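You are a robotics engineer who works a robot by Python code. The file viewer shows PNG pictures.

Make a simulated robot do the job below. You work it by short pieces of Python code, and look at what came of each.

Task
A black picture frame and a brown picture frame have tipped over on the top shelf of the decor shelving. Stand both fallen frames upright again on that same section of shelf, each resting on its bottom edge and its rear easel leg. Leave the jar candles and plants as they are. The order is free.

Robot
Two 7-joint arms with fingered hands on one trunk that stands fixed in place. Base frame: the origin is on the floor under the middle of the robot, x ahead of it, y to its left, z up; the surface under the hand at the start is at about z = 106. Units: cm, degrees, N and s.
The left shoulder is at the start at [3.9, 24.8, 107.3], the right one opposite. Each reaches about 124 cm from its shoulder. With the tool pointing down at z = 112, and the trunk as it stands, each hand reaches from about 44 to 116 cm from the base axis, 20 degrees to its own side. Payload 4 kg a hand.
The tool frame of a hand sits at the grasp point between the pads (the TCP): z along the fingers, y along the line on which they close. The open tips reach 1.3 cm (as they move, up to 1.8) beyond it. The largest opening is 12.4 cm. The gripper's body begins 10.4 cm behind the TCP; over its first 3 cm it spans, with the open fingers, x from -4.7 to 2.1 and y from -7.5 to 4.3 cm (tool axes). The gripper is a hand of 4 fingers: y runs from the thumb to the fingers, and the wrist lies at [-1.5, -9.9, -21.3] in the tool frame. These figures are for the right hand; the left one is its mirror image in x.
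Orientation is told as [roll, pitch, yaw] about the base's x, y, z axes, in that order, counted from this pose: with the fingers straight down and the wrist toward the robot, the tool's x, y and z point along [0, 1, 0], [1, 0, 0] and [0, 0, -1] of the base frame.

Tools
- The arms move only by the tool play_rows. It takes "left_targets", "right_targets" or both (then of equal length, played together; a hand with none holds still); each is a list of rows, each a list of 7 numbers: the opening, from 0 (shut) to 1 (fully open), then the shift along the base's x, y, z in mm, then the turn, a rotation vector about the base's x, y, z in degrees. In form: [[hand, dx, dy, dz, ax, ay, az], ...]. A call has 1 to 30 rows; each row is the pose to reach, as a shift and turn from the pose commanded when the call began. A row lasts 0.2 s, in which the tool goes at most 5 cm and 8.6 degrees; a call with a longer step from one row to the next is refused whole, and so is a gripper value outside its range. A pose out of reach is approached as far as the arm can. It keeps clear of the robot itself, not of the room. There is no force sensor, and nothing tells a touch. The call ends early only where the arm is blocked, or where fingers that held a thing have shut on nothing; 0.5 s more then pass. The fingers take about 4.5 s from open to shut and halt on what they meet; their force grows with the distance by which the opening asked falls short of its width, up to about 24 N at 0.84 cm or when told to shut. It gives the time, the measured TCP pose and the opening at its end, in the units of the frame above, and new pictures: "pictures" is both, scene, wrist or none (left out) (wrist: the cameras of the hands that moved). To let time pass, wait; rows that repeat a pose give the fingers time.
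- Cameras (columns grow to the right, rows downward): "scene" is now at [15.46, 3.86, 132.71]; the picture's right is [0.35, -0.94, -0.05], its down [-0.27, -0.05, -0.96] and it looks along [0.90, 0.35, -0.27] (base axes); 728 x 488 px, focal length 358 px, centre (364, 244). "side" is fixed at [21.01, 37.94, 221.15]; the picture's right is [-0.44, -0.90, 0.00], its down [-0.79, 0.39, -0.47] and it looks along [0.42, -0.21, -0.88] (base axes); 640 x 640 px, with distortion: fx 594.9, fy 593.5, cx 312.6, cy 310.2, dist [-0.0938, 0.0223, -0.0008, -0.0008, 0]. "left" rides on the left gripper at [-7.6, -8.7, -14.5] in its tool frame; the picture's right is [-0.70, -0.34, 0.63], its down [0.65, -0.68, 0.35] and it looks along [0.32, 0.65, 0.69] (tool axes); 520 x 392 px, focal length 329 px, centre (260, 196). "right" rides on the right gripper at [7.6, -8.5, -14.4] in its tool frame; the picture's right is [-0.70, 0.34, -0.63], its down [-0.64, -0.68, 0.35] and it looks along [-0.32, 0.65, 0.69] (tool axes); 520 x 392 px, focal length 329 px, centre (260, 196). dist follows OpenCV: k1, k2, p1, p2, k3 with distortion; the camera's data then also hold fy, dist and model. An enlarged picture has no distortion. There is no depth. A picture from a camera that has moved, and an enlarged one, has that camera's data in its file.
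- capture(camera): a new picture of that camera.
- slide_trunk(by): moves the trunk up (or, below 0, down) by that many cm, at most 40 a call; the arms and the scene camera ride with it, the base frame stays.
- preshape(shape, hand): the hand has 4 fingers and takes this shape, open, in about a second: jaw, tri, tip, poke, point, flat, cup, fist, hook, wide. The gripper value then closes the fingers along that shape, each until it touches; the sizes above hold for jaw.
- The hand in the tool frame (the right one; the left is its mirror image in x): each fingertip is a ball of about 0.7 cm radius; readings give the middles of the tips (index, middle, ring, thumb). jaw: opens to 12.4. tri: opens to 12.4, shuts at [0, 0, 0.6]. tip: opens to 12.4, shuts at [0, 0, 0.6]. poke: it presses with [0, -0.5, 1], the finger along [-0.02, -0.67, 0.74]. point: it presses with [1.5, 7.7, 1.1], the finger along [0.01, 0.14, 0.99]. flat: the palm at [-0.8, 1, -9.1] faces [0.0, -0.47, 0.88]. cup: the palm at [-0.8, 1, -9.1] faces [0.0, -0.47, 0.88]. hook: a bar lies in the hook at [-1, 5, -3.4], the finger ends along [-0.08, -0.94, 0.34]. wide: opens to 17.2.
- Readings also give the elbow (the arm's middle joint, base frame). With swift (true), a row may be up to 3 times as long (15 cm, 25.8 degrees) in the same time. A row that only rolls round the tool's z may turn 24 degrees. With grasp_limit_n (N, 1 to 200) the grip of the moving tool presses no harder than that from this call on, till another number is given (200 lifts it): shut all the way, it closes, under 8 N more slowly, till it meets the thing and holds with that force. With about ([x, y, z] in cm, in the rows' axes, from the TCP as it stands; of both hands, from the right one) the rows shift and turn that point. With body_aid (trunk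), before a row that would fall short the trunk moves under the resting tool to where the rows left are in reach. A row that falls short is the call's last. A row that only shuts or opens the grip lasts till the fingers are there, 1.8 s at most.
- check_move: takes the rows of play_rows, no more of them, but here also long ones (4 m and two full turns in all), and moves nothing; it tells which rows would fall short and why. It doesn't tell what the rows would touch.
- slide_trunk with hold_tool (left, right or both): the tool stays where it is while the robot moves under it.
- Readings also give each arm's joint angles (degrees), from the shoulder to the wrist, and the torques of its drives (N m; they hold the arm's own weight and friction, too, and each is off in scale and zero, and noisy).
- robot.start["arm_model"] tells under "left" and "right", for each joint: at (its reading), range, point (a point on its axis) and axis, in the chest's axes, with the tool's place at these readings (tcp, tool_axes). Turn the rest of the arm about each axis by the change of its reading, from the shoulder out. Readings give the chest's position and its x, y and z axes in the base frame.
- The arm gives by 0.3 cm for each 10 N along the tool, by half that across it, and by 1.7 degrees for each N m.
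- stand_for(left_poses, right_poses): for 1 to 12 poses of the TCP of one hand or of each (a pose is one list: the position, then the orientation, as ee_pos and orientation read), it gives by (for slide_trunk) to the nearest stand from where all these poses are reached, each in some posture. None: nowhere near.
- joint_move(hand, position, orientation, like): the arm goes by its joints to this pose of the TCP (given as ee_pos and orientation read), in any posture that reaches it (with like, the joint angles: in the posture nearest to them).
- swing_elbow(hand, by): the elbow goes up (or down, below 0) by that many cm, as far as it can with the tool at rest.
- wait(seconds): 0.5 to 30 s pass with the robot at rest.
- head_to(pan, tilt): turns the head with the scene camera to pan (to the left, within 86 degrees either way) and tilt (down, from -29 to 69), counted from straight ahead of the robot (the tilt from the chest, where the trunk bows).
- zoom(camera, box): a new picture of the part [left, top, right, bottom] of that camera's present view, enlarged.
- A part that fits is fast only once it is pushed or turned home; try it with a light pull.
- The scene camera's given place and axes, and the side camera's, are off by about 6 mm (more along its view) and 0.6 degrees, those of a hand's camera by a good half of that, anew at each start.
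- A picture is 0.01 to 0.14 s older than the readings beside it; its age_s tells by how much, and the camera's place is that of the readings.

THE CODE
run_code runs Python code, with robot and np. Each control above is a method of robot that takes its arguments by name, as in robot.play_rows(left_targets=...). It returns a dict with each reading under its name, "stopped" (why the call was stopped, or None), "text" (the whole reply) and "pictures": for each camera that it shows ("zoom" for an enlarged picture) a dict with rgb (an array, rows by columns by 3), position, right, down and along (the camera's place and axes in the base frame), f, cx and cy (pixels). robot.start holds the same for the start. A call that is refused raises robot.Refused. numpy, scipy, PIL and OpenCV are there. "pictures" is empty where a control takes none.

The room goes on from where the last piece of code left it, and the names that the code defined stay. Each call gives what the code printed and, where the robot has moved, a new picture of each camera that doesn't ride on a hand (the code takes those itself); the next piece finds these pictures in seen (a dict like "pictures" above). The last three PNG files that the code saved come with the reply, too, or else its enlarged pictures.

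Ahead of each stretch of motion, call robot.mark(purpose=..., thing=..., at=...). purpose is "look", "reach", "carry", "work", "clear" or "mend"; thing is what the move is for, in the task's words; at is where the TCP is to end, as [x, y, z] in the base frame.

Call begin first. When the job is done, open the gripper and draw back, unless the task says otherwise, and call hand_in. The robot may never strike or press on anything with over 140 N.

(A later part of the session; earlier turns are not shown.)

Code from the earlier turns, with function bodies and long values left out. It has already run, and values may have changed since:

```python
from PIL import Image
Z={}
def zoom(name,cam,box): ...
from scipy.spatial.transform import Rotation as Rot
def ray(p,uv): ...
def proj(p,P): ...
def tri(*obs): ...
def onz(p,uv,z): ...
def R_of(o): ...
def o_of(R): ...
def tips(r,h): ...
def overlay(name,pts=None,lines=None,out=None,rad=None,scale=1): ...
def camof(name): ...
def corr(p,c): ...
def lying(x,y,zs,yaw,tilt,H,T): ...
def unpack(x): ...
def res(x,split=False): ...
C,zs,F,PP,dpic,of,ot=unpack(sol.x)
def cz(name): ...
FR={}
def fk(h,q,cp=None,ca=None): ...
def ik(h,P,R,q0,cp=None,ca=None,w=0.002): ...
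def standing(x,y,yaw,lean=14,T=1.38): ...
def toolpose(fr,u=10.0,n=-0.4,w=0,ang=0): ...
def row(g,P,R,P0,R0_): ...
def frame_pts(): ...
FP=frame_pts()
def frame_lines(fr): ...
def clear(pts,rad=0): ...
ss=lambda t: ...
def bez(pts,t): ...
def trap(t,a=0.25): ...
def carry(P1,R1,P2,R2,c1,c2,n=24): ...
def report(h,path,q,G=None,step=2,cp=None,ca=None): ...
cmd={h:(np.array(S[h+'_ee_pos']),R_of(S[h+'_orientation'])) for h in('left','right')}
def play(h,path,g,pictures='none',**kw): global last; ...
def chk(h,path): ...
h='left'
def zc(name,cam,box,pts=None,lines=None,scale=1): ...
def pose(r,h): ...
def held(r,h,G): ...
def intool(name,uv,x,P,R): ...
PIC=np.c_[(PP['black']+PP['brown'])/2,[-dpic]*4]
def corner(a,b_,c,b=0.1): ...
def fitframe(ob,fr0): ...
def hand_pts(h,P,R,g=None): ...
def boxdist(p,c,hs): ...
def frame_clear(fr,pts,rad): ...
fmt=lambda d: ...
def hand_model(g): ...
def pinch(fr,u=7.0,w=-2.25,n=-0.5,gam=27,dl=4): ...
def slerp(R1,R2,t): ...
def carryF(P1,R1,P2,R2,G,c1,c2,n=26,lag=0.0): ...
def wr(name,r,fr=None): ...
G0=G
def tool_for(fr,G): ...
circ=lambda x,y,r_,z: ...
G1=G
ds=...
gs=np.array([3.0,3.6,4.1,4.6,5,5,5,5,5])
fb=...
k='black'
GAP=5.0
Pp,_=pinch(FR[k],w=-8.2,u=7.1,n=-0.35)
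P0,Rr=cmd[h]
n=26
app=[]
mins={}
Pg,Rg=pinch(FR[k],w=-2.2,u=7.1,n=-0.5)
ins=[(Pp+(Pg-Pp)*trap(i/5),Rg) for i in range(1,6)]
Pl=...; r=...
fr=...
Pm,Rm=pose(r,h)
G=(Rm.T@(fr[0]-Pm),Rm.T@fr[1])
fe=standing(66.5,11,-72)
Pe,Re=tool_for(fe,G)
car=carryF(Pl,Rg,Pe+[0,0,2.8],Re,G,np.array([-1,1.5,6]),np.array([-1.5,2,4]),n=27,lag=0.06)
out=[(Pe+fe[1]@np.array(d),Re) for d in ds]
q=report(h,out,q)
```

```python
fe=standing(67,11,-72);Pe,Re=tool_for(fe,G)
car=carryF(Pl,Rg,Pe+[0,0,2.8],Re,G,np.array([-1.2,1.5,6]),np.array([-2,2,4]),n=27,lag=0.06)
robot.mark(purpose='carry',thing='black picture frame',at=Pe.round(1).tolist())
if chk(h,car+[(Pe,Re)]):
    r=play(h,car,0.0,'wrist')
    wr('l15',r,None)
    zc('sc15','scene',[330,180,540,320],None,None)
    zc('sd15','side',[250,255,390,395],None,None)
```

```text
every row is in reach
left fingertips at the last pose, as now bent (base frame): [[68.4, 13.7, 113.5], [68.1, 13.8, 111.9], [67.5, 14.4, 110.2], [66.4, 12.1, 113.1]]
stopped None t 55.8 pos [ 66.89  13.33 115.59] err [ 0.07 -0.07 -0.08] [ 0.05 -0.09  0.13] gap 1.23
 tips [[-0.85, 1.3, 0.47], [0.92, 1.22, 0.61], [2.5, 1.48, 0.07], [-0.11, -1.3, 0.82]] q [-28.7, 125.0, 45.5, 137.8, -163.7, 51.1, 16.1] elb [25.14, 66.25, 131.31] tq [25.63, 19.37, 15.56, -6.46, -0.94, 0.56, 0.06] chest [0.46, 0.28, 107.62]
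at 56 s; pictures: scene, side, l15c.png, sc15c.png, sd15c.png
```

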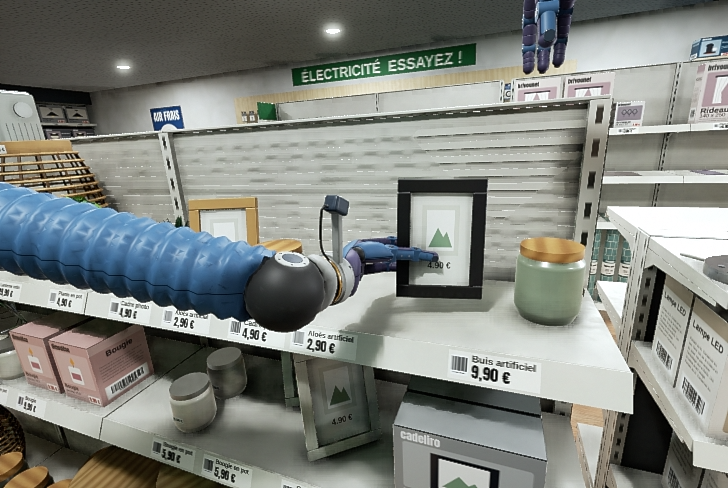

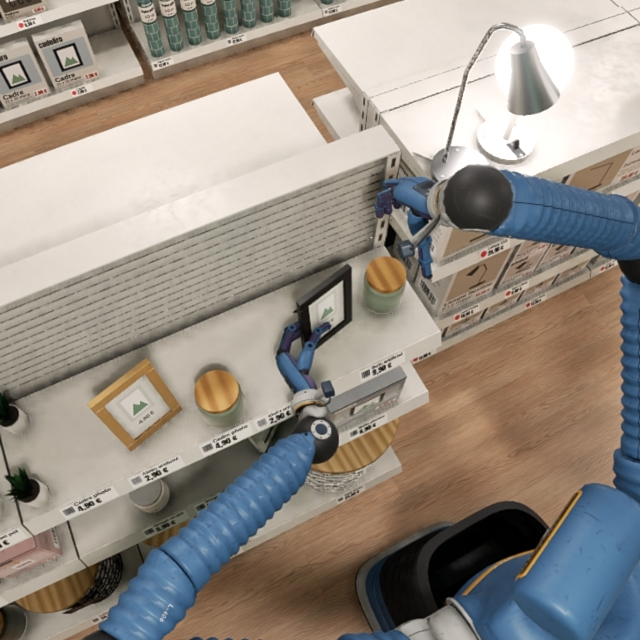

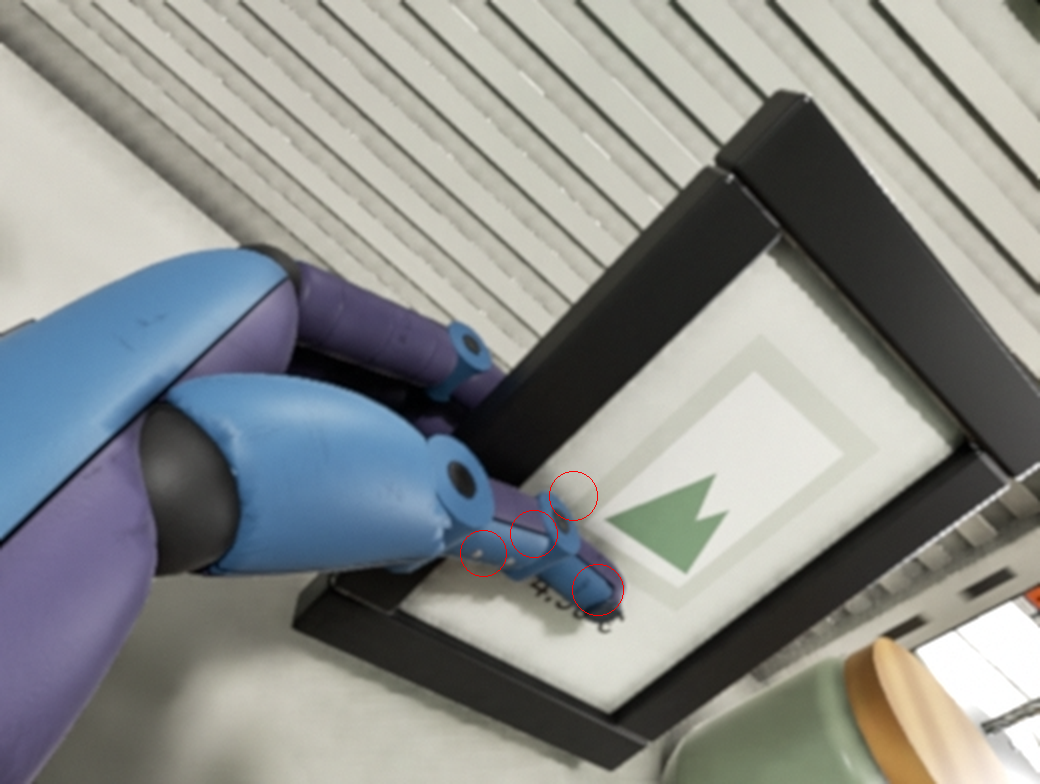

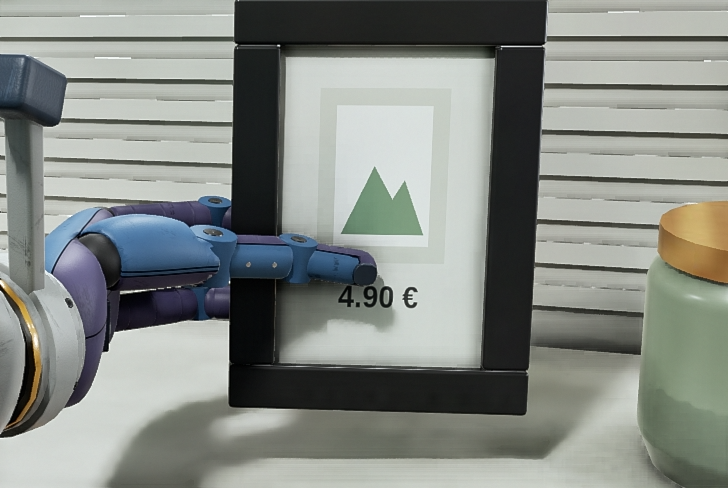

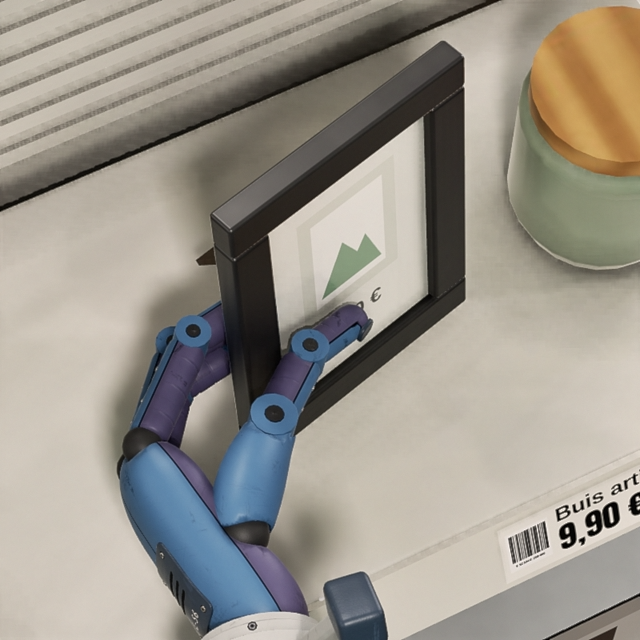

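```python
fr=fitframe([('sd15',corner(1,0,0),(466,298)),('sd15',corner(-1,1,1),(210,215)),('sd15',corner(1,1,1),(443,40)),('sd15',corner(-1,1,0),(229,232)),('sd15',corner(1,1,0),(464,56)),
 ('sd15',PIC[0],(322,299)),('sd15',PIC[1],(381,254)),('sd15',PIC[2],(343,241)),('sd15',PIC[3],(365,232)),
 ('sc15',corner(-1,0,0),(228,407)),('sc15',corner(1,0,0),(527,415)),
 ('sc15',PIC[0],(340,234)),('sc15',PIC[1],(424,235)),('sc15',PIC[2],(375,165)),('sc15',PIC[3],(405,179)),
 ('l15',PIC[0],(303,260)),('l15',PIC[1],(342.5,287)),('l15',PIC[2],(358,236.5)),('l15',PIC[3],(364,255.5)),('l15',corner(-1,1,0),(404,47)),('l15',corner(-1,0,0),(145.5,314)),('l15',corner(1,0,0),(305.5,385.5))],held(r,h,G))
Pm,Rm=pose(r,h);G=(Rm.T@(fr[0]-Pm),Rm.T@fr[1])
print('tcp in frame',fr[1].T@(Pm-fr[0]),np.degrees(Rot.from_matrix(G0[1].T@G[1]).as_rotvec()))
fe=standing(67,11,-73,lean=13.8);Pe,Re=tool_for(fe,G);print(Pe,Pm,np.degrees(Rot.from_matrix(Re@Rm.T).as_rotvec()),fmt(clear(*hand_pts(h,Pe,Re))))
P0,Rr=cmd[h];Pd=Pe-[0,0,0.15]
down=[(P0+(Pd-P0)*t,slerp(Rr,Re,min(1,t*1.4))) for t in(0.1,0.28,0.48,0.67,0.82,0.93,1)]
out=[(Pd+fe[1]@np.array(d),Re) for d in ds]
q=report(h,down+out,r['left_joint angles'])
chk(h,down+out)
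```

```text
fit [ 66.08  11.23 109.21] [ 82.02   2.25 -74.4 ] rms 0.03826923837396894 0.10048533000298271
tcp in frame [-2.06  6.43 -0.46] [-1.4   5.85 -1.14]
[ 67.01  13.15 112.71] [ 66.89  13.33 115.59] [-3.79  4.95  1.51] {'jar1': 8.3, 'shelf': 2.3}
0 [ 66.8  13.4 115.4] q[ -30.  125.   45.  137. -164.   51.   17.] e0.0 elb[ 26.  66. 131.] hand:shelf 5.3 arm:shelf 10
2 [ 66.9  13.3 114.2] q[ -31.  126.   46.  137. -162.   51.   18.] e0.0 elb[ 26.  66. 131.] hand:shelf 3.9 arm:shelf 10
4 [ 67.   13.2 113.1] q[ -32.  126.   46.  138. -162.   52.   20.] e0.0 elb[ 27.  65. 131.] hand:shelf 2.7 arm:shelf 9
6 [ 67.   13.2 112.6] q[ -32.  126.   46.  138. -163.   52.   20.] e0.0 elb[ 27.  65. 130.] hand:shelf 2.1 arm:shelf 9
8 [ 67.   13.3 112.6] q[ -32.  126.   46.  138. -163.   52.   20.] e0.0 elb[ 27.  66. 130.] hand:shelf 2.1 arm:shelf 9
10 [ 66.8  14.3 112.8] q[ -31.  124.   45.  138. -162.   51.   19.] e0.0 elb[ 26.  66. 130.] hand:shelf 2.4 arm:shelf 9
12 [ 66.4  16.7 113.9] q[ -28.  121.   43.  138. -160.   48.   16.] e0.0 elb[ 23.  68. 129.] hand:shelf 3.5 arm:jar1 9
14 [ 65.   18.1 115.6] q[ -24.  118.   42.  139. -157.   47.   12.] e0.0 elb[ 20.  70. 128.] hand:jar1 3.4 arm:jar1 10
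15 [ 63.7  18.  116.5] q[ -22.  118.   42.  140. -155.   47.   11.] e0.0 elb[ 19.  70. 129.] hand:jar1 3.7 arm:jar1 11
every row is in reach
left fingertips at the last pose, as now bent (base frame): [[65.2, 18.4, 117.0], [64.9, 18.3, 115.3], [64.4, 18.8, 113.8], [63.2, 16.6, 116.6]]
at 56 s; pictures: scene, side
```

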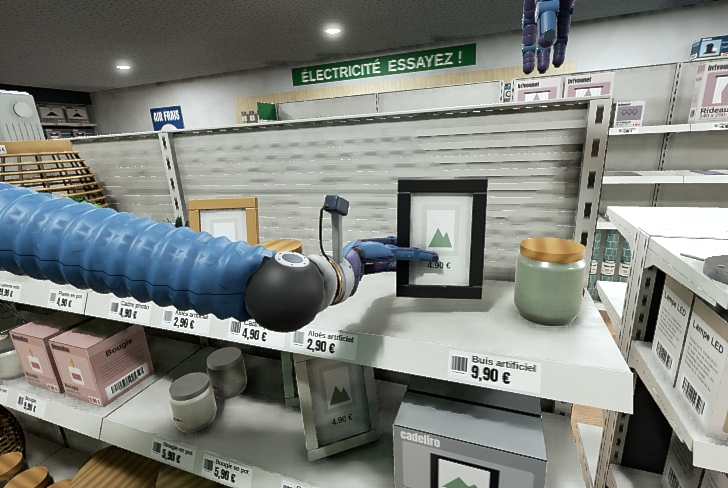

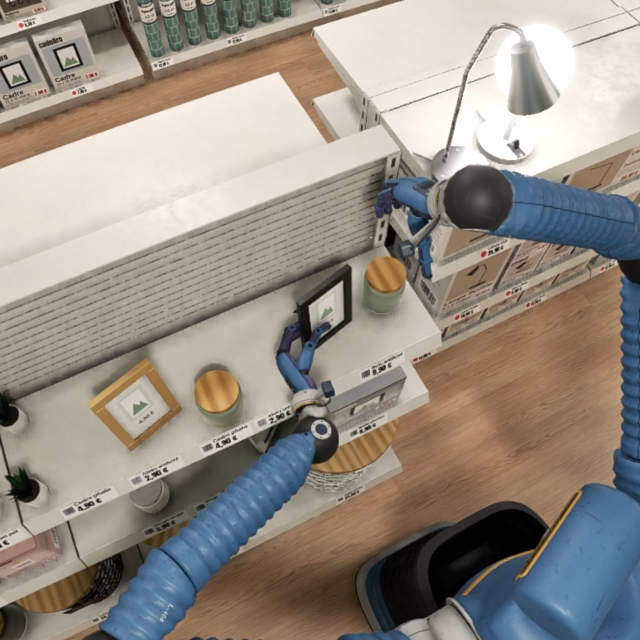

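```python
r=play(h,down,0.0,'wrist')
wr('l16',r,fe)
zc('sc16','scene',[330,180,540,320],None,None)
zc('sd16','side',[250,255,390,395],None,frame_lines(fe)[:2])
ds=[(0,0,0),(-0.3,0,0),(-0.7,0.1,0),(-1.4,0.4,0),(-2.5,0.9,0),(-3.8,1.5,0),(-4.9,2.3,0.3),(-5.6,3.1,1.3),(-5.9,3.9,2.8)]
out=[(Pd+fe[1]@np.array(d),Re) for d in ds]
for (P,R),g in zip(out,gs):
    hp=hand_pts(h,P,R,g);print(P,fmt(clear(*hp)),frame_clear(fe,*hp))
P1=out[-1][0]
back=[(bez([P1,P1+[-3.5,-0.5,2.5],[58,19,124],[56,24,130]],t),slerp(Re,Rot.from_euler('y',12,degrees=True).as_matrix()@Re,ss(t))) for t in(0.13,0.28,0.44,0.6,0.75,0.87,0.96,1)]
q=report(h,back,ik(h,*out[-1],r['left_joint angles'])[0],step=1)
print([float(frame_clear(fe,*hand_pts(h,P,R))[0]) for P,R in back])
chk(h,out+back)
```

```text
stopped None t 57.5 pos [ 67.    13.08 112.58] err [-0.01 -0.07  0.02] [ 0.14 -0.19  0.09] gap 1.17
 tips [[-0.85, 1.3, 0.47], [0.92, 1.22, 0.61], [2.65, 1.49, -0.01], [-0.07, -1.3, 0.76]] q [-31.6, 125.9, 46.0, 138.2, -161.9, 52.8, 19.9] elb [26.74, 65.33, 130.96] tq [25.07, 18.48, 16.2, -4.97, -0.9, 0.35, -0.05] chest [0.45, 0.28, 107.63]
[ 67.01  13.15 112.56] {'jar1': 8.3, 'shelf': 2.2} (np.float64(0.06), np.float64(0.37))
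[ 66.92  13.44 112.56] {'jar1': 8.0, 'shelf': 2.1} (np.float64(0.37), np.float64(0.37))
[ 66.83  13.83 112.66] {'jar1': 7.6, 'shelf': 2.2} (np.float64(0.62), np.float64(0.62))
[ 66.69  14.52 112.95] {'jar1': 6.9, 'shelf': 2.5} (np.float64(0.88), np.float64(1.29))
[ 66.48  15.61 113.44] {'jar1': 5.8, 'shelf': 3.0} (np.float64(1.08), np.float64(2.46))
[ 66.24  16.89 114.02] {'jar1': 4.5, 'shelf': 3.6} (np.float64(1.1), np.float64(3.77))
[ 65.82  17.92 114.87] {'jar1': 3.5, 'shelf': 4.4} (np.float64(1.44), np.float64(4.42))
[ 64.87  18.36 115.89] {'jar1': 3.1, 'shelf': 5.5} (np.float64(1.26), np.float64(5.39))
[ 63.57  18.27 117.02] {'jar1': 3.6, 'shelf': 6.6} (np.float64(1.36), np.float64(5.92))
0 [ 62.3  18.2 118.1] q[ -19.  117.   42.  141. -150.   47.    8.] e0.0 elb[ 18.  70. 129.] hand:jar1 4.2 arm:jar1 13
1 [ 60.9  18.3 119.6] q[ -15.  116.   41.  142. -143.   47.    5.] e0.0 elb[ 16.  70. 130.] hand:jar1 4.9 arm:jar1 14
2 [ 59.7  18.8 121.4] q[ -10.  116.   40.  141. -134.   46.    0.] e0.0 elb[ 14.  71. 130.] hand:jar1 5.5 arm:jar1 16
3 [ 58.5  19.7 123.6] q[  -5.  115.   39.  140. -123.   45.   -7.] e0.0 elb[ 12.  71. 131.] hand:jar1 6.0 arm:jar1 18
4 [ 57.5  20.9 125.8] q[  -0.  114.   39.  139. -113.   46.  -14.] e0.0 elb[ 10.  71. 130.] hand:jar1 6.7 arm:jar1 20
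5 [ 56.8  22.2 127.7] q[   2.  113.   39.  137. -106.   47.  -20.] e0.0 elb[  9.  72. 129.] hand:jar1 7.7 arm:jar1 22
6 [ 56.2  23.4 129.3] q[   4.  112.   39.  136. -101.   49.  -25.] e0.0 elb[  8.  72. 128.] hand:jar1 8.7 arm:jar1 23
7 [ 56.  24. 130.] q[  5. 111.  40. 135. -99.  49. -27.] e0.0 elb[  8.  73. 128.] hand:jar1 9.3 arm:jar1 24
[1.74, 2.92, 4.52, 6.27, 8.09, 9.84, 11.35, 12.07]
every row is in reach
left fingertips at the last pose, as now bent (base frame): [[57.6, 24.4, 130.2], [56.9, 24.3, 128.6], [56.0, 24.9, 127.1], [55.6, 22.6, 130.3]]
at 58 s; pictures: scene, side, l16c.png, sc16c.png, sd16c.png
```

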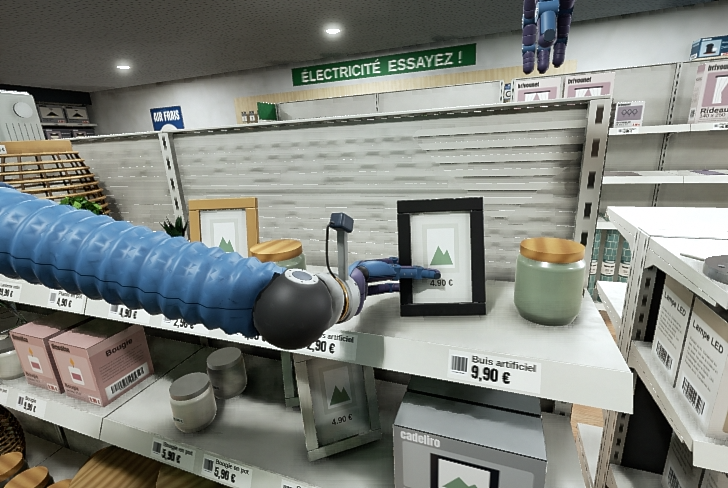

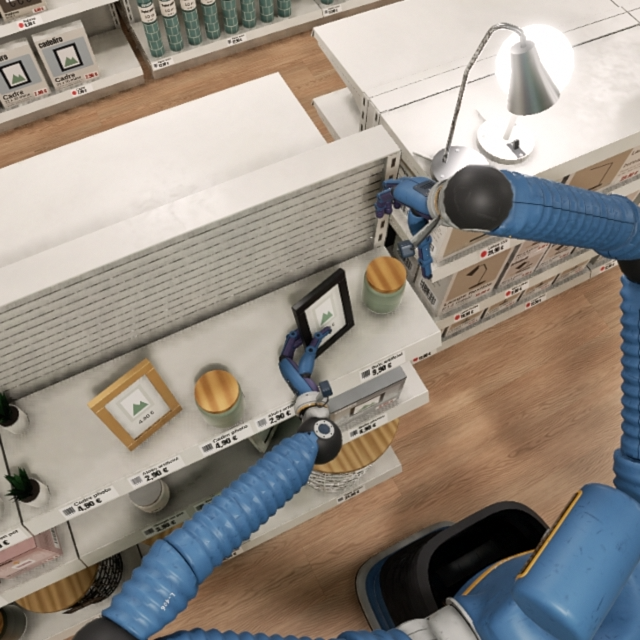

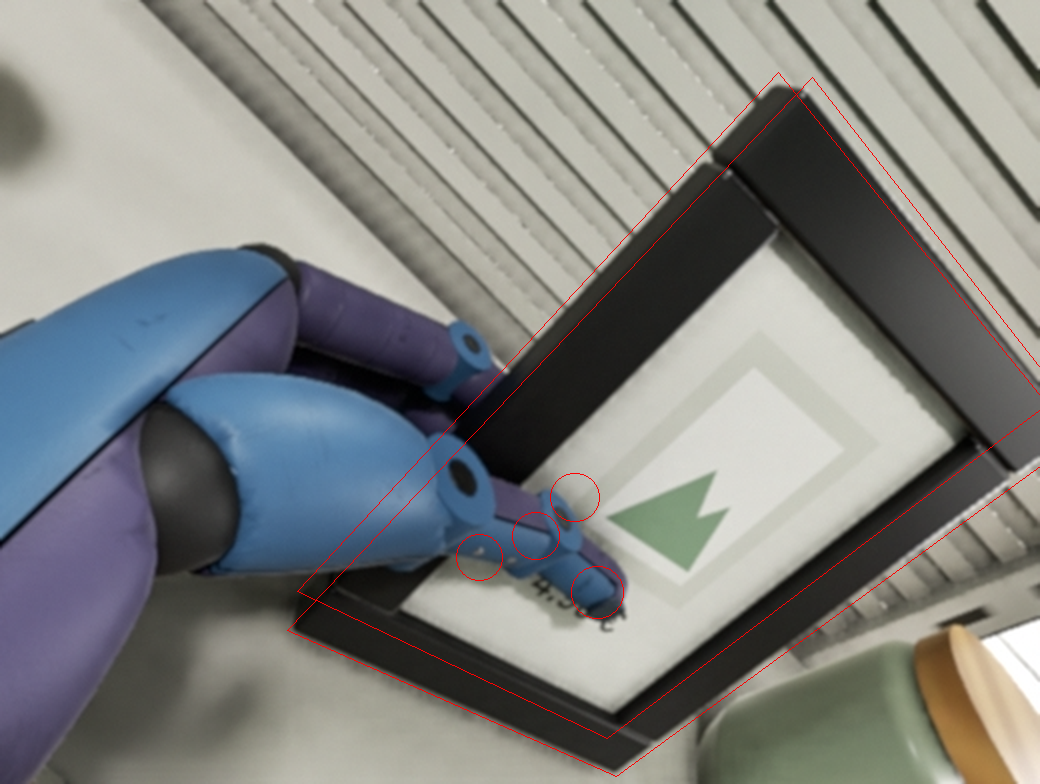

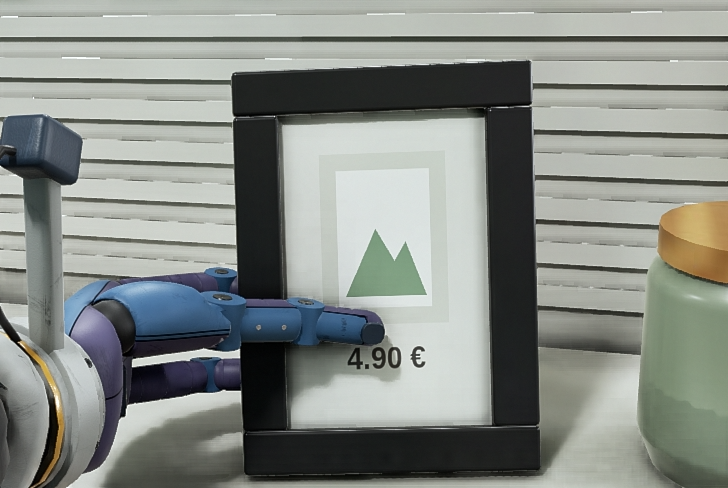

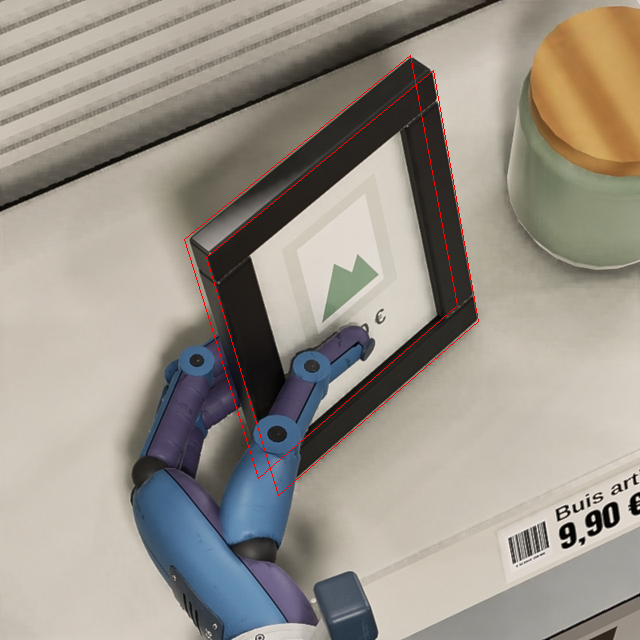

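```python
back=[(bez([P1,P1+[-3.5,-0.5,2.5],[58,19,125],[55,26,133]],t),slerp(Re,Rot.from_euler('y',14,degrees=True).as_matrix()@Re,ss(t))) for t in(0.12,0.26,0.4,0.54,0.68,0.8,0.9,0.97,1)]
robot.mark(purpose='clear',thing='black picture frame',at=back[-1][0].round(1).tolist())
if chk(h,out+back):
    r=play(h,out+back,list(gs/12.4)+[5/12.4]*4+[0.55,0.7,0.85,1,1],'wrist')
    wr('l17',r,None)
    zc('sc17','scene',[150,150,600,450],None,None)
    zc('sd17','side',[250,240,420,410],None,None)
```

```text
every row is in reach
left fingertips at the last pose, as now bent (base frame): [[56.6, 26.4, 133.1], [55.9, 26.3, 131.6], [54.9, 26.9, 130.1], [54.6, 24.6, 133.4]]
stopped None t 62.5 pos [ 54.93  26.02 132.98] err [-0.07  0.02 -0.02] [-0.24  0.24  0.01] gap 9.88
 tips [[-0.77, 6.12, 0.55], [0.89, 6.08, 0.42], [2.48, 6.13, 0.04], [-0.03, -6.0, 0.46]] q [12.8, 112.0, 35.9, 132.1, -89.2, 50.7, -33.5] elb [5.09, 72.32, 128.71] tq [10.33, 30.72, 12.41, -9.5, -0.33, -0.67, -0.26] chest [0.49, 0.3, 107.66]
at 63 s; pictures: scene, side, l17c.png, sc17c.png, sd17c.png
```

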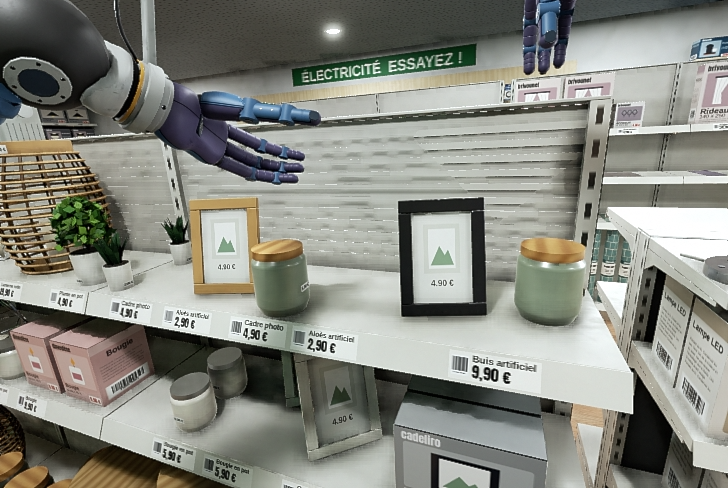

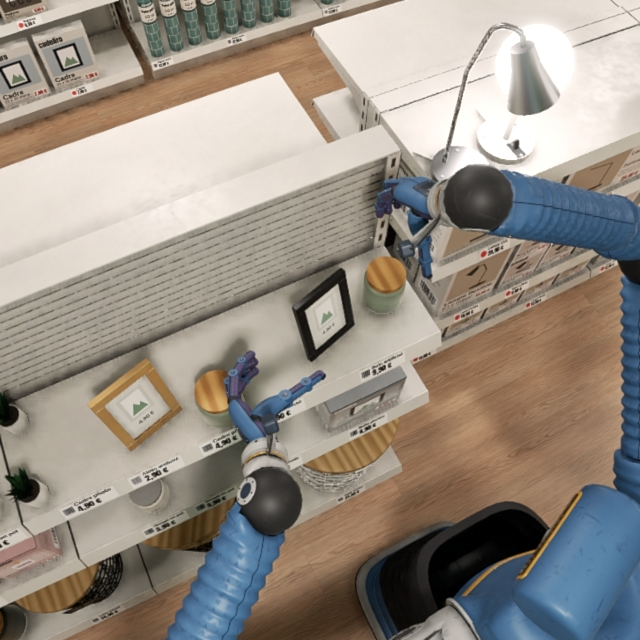

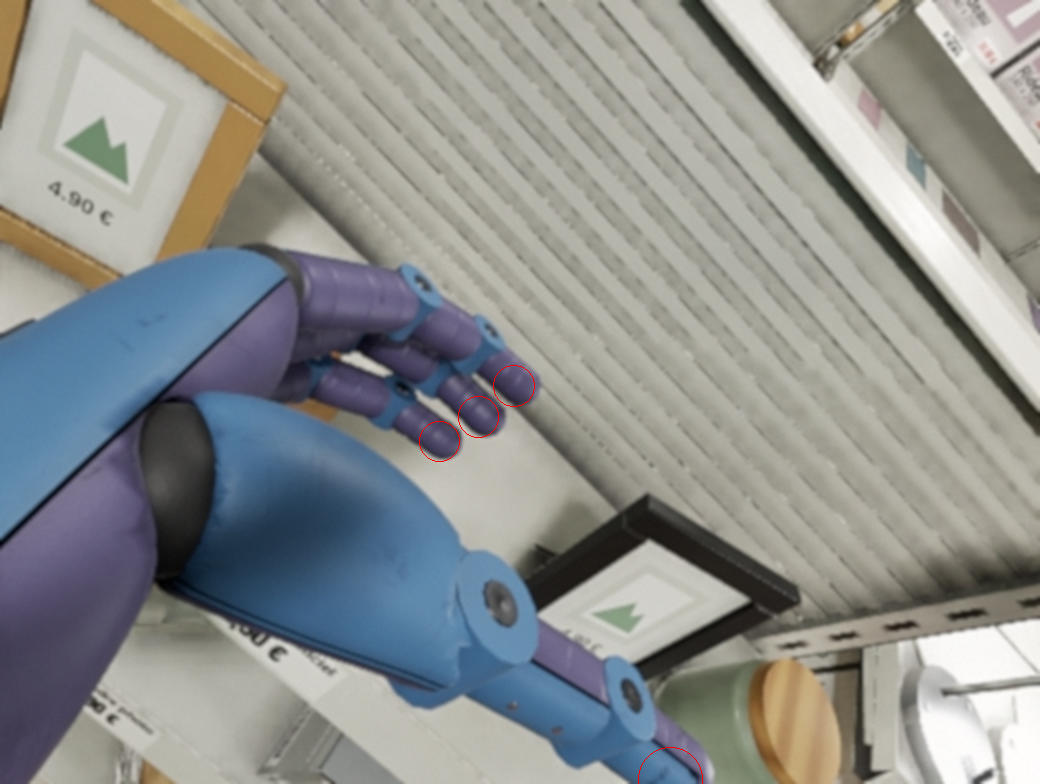

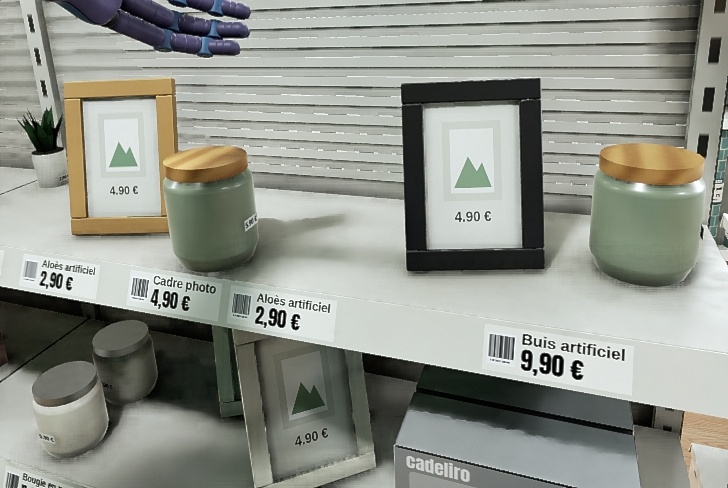

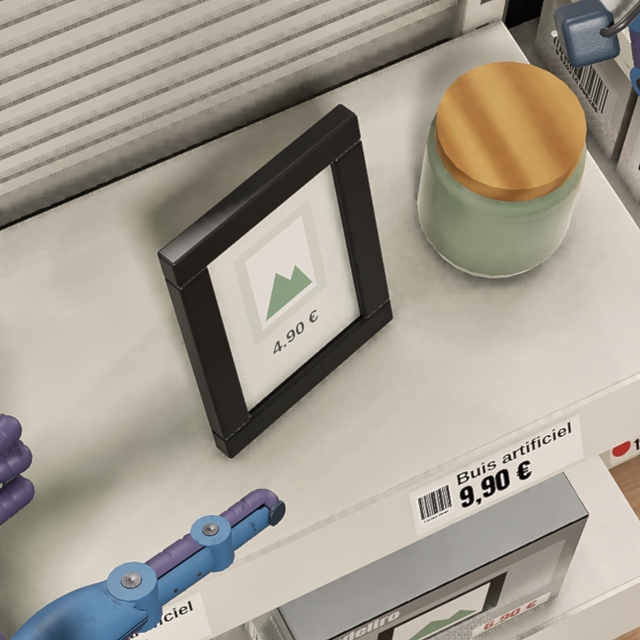

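```python
fk_=fitframe([('sd17',corner(1,0,0),(394,319)),('sd17',corner(-1,0,0),(230,459)),('sd17',corner(-1,1,1),(157,253)),('sd17',corner(1,1,1),(339,103)),('sd17',corner(1,1,0),(357,114)),
 ('sd17',PIC[0],(265,321)),('sd17',PIC[1],(312,281)),('sd17',PIC[2],(275,273)),('sd17',PIC[3],(295,264)),
 ('sc17',corner(-1,0,0),(406,270)),('sc17',corner(1,0,0),(545,268)),('sc17',corner(-1,1,0),(401,85)),('sc17',corner(1,1,0),(541,79)),
 ('sc17',PIC[0],(454,188)),('sc17',PIC[1],(492,187)),('sc17',PIC[2],(468,156))],fe)
print(fmt(clear(fk_[0]+FP@fk_[1].T)),fmt(clear(fb[0]+FP@fb[1].T)))
a=robot.capture(camera='scene')['pictures']['scene']['rgb'];b=Z['scene0']['rgb']
Image.fromarray(np.vstack([b[170:400,:660],a[170:400,:660]])).resize((1320,920),Image.LANCZOS).save('cmp.png')
zoom('r_end','right',[0,90,260,340])
```

```text
fit [ 65.81  10.45 106.46] [ 76.08  -0.09 -73.29] rms 0.05194122565645623 0.11052249791888301
{'jar2': 4.4, 'shelf': -0.2, 'wall': 7.4} {'jar1': 3.9, 'shelf': -0.2, 'wall': 9.0}
r_end (392, 520, 3) {'position': array([ 54.88,   7.41, 155.56]), 'right': array([ 0.34, -0.69,  0.63]), 'down': array([-0.68, -0.65, -0.34]), 'along': array([ 0.65, -0.32, -0.69]), 'f': 515.5, 'cx': 407.7, 'cy': 166.2, 'age_s': 0.025}
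at 63 s; pictures: cmp.png, r_end.png
```

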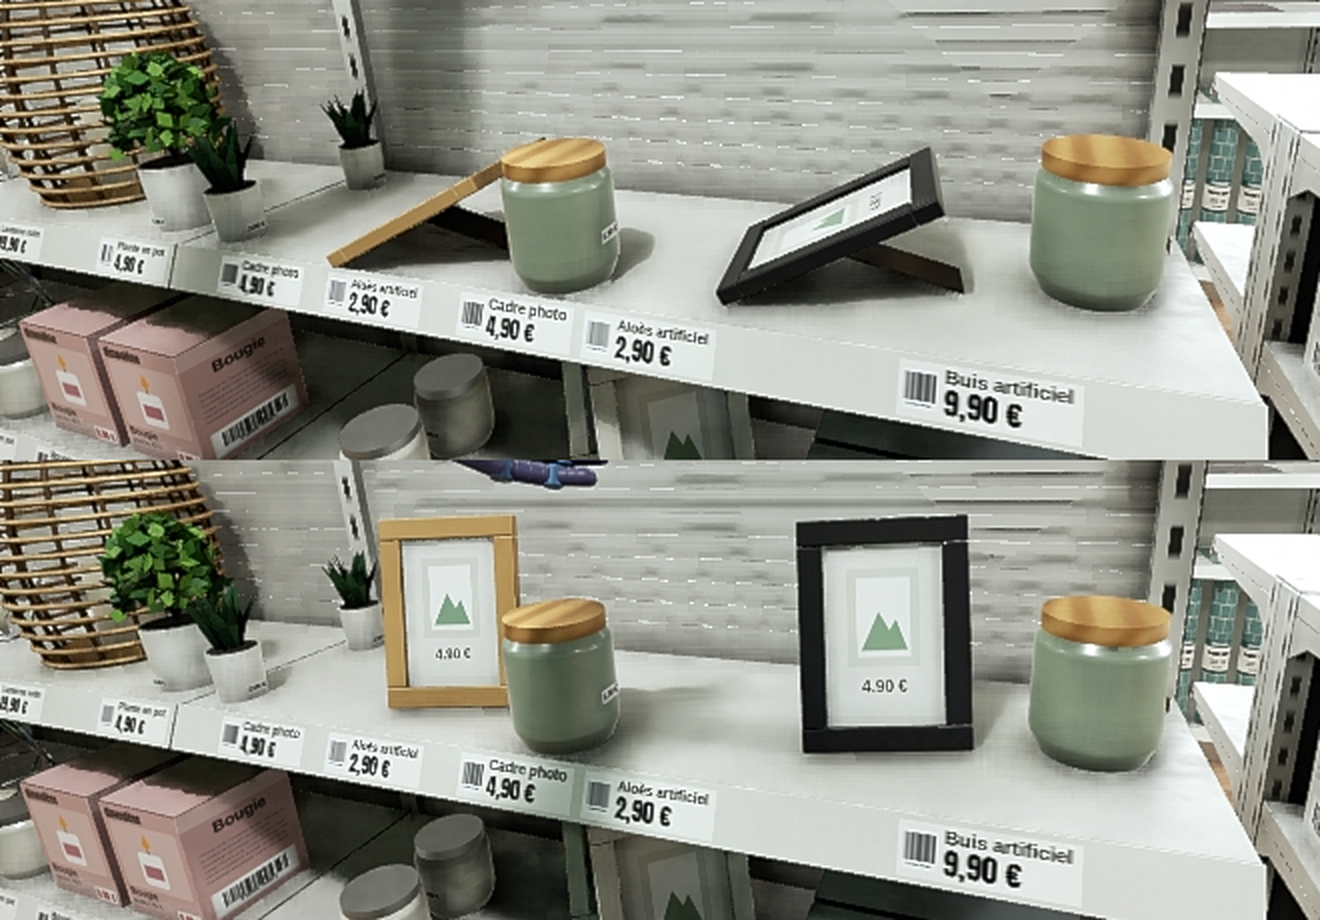

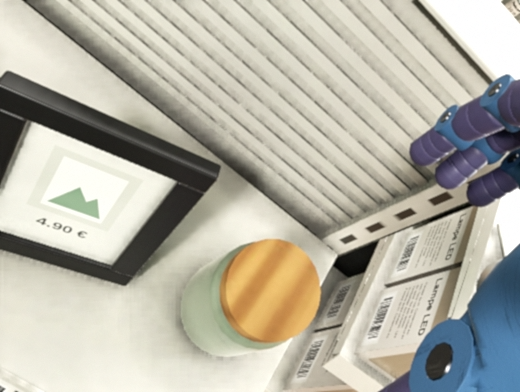

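Request:
hand_in()

```text
Handed in.
```

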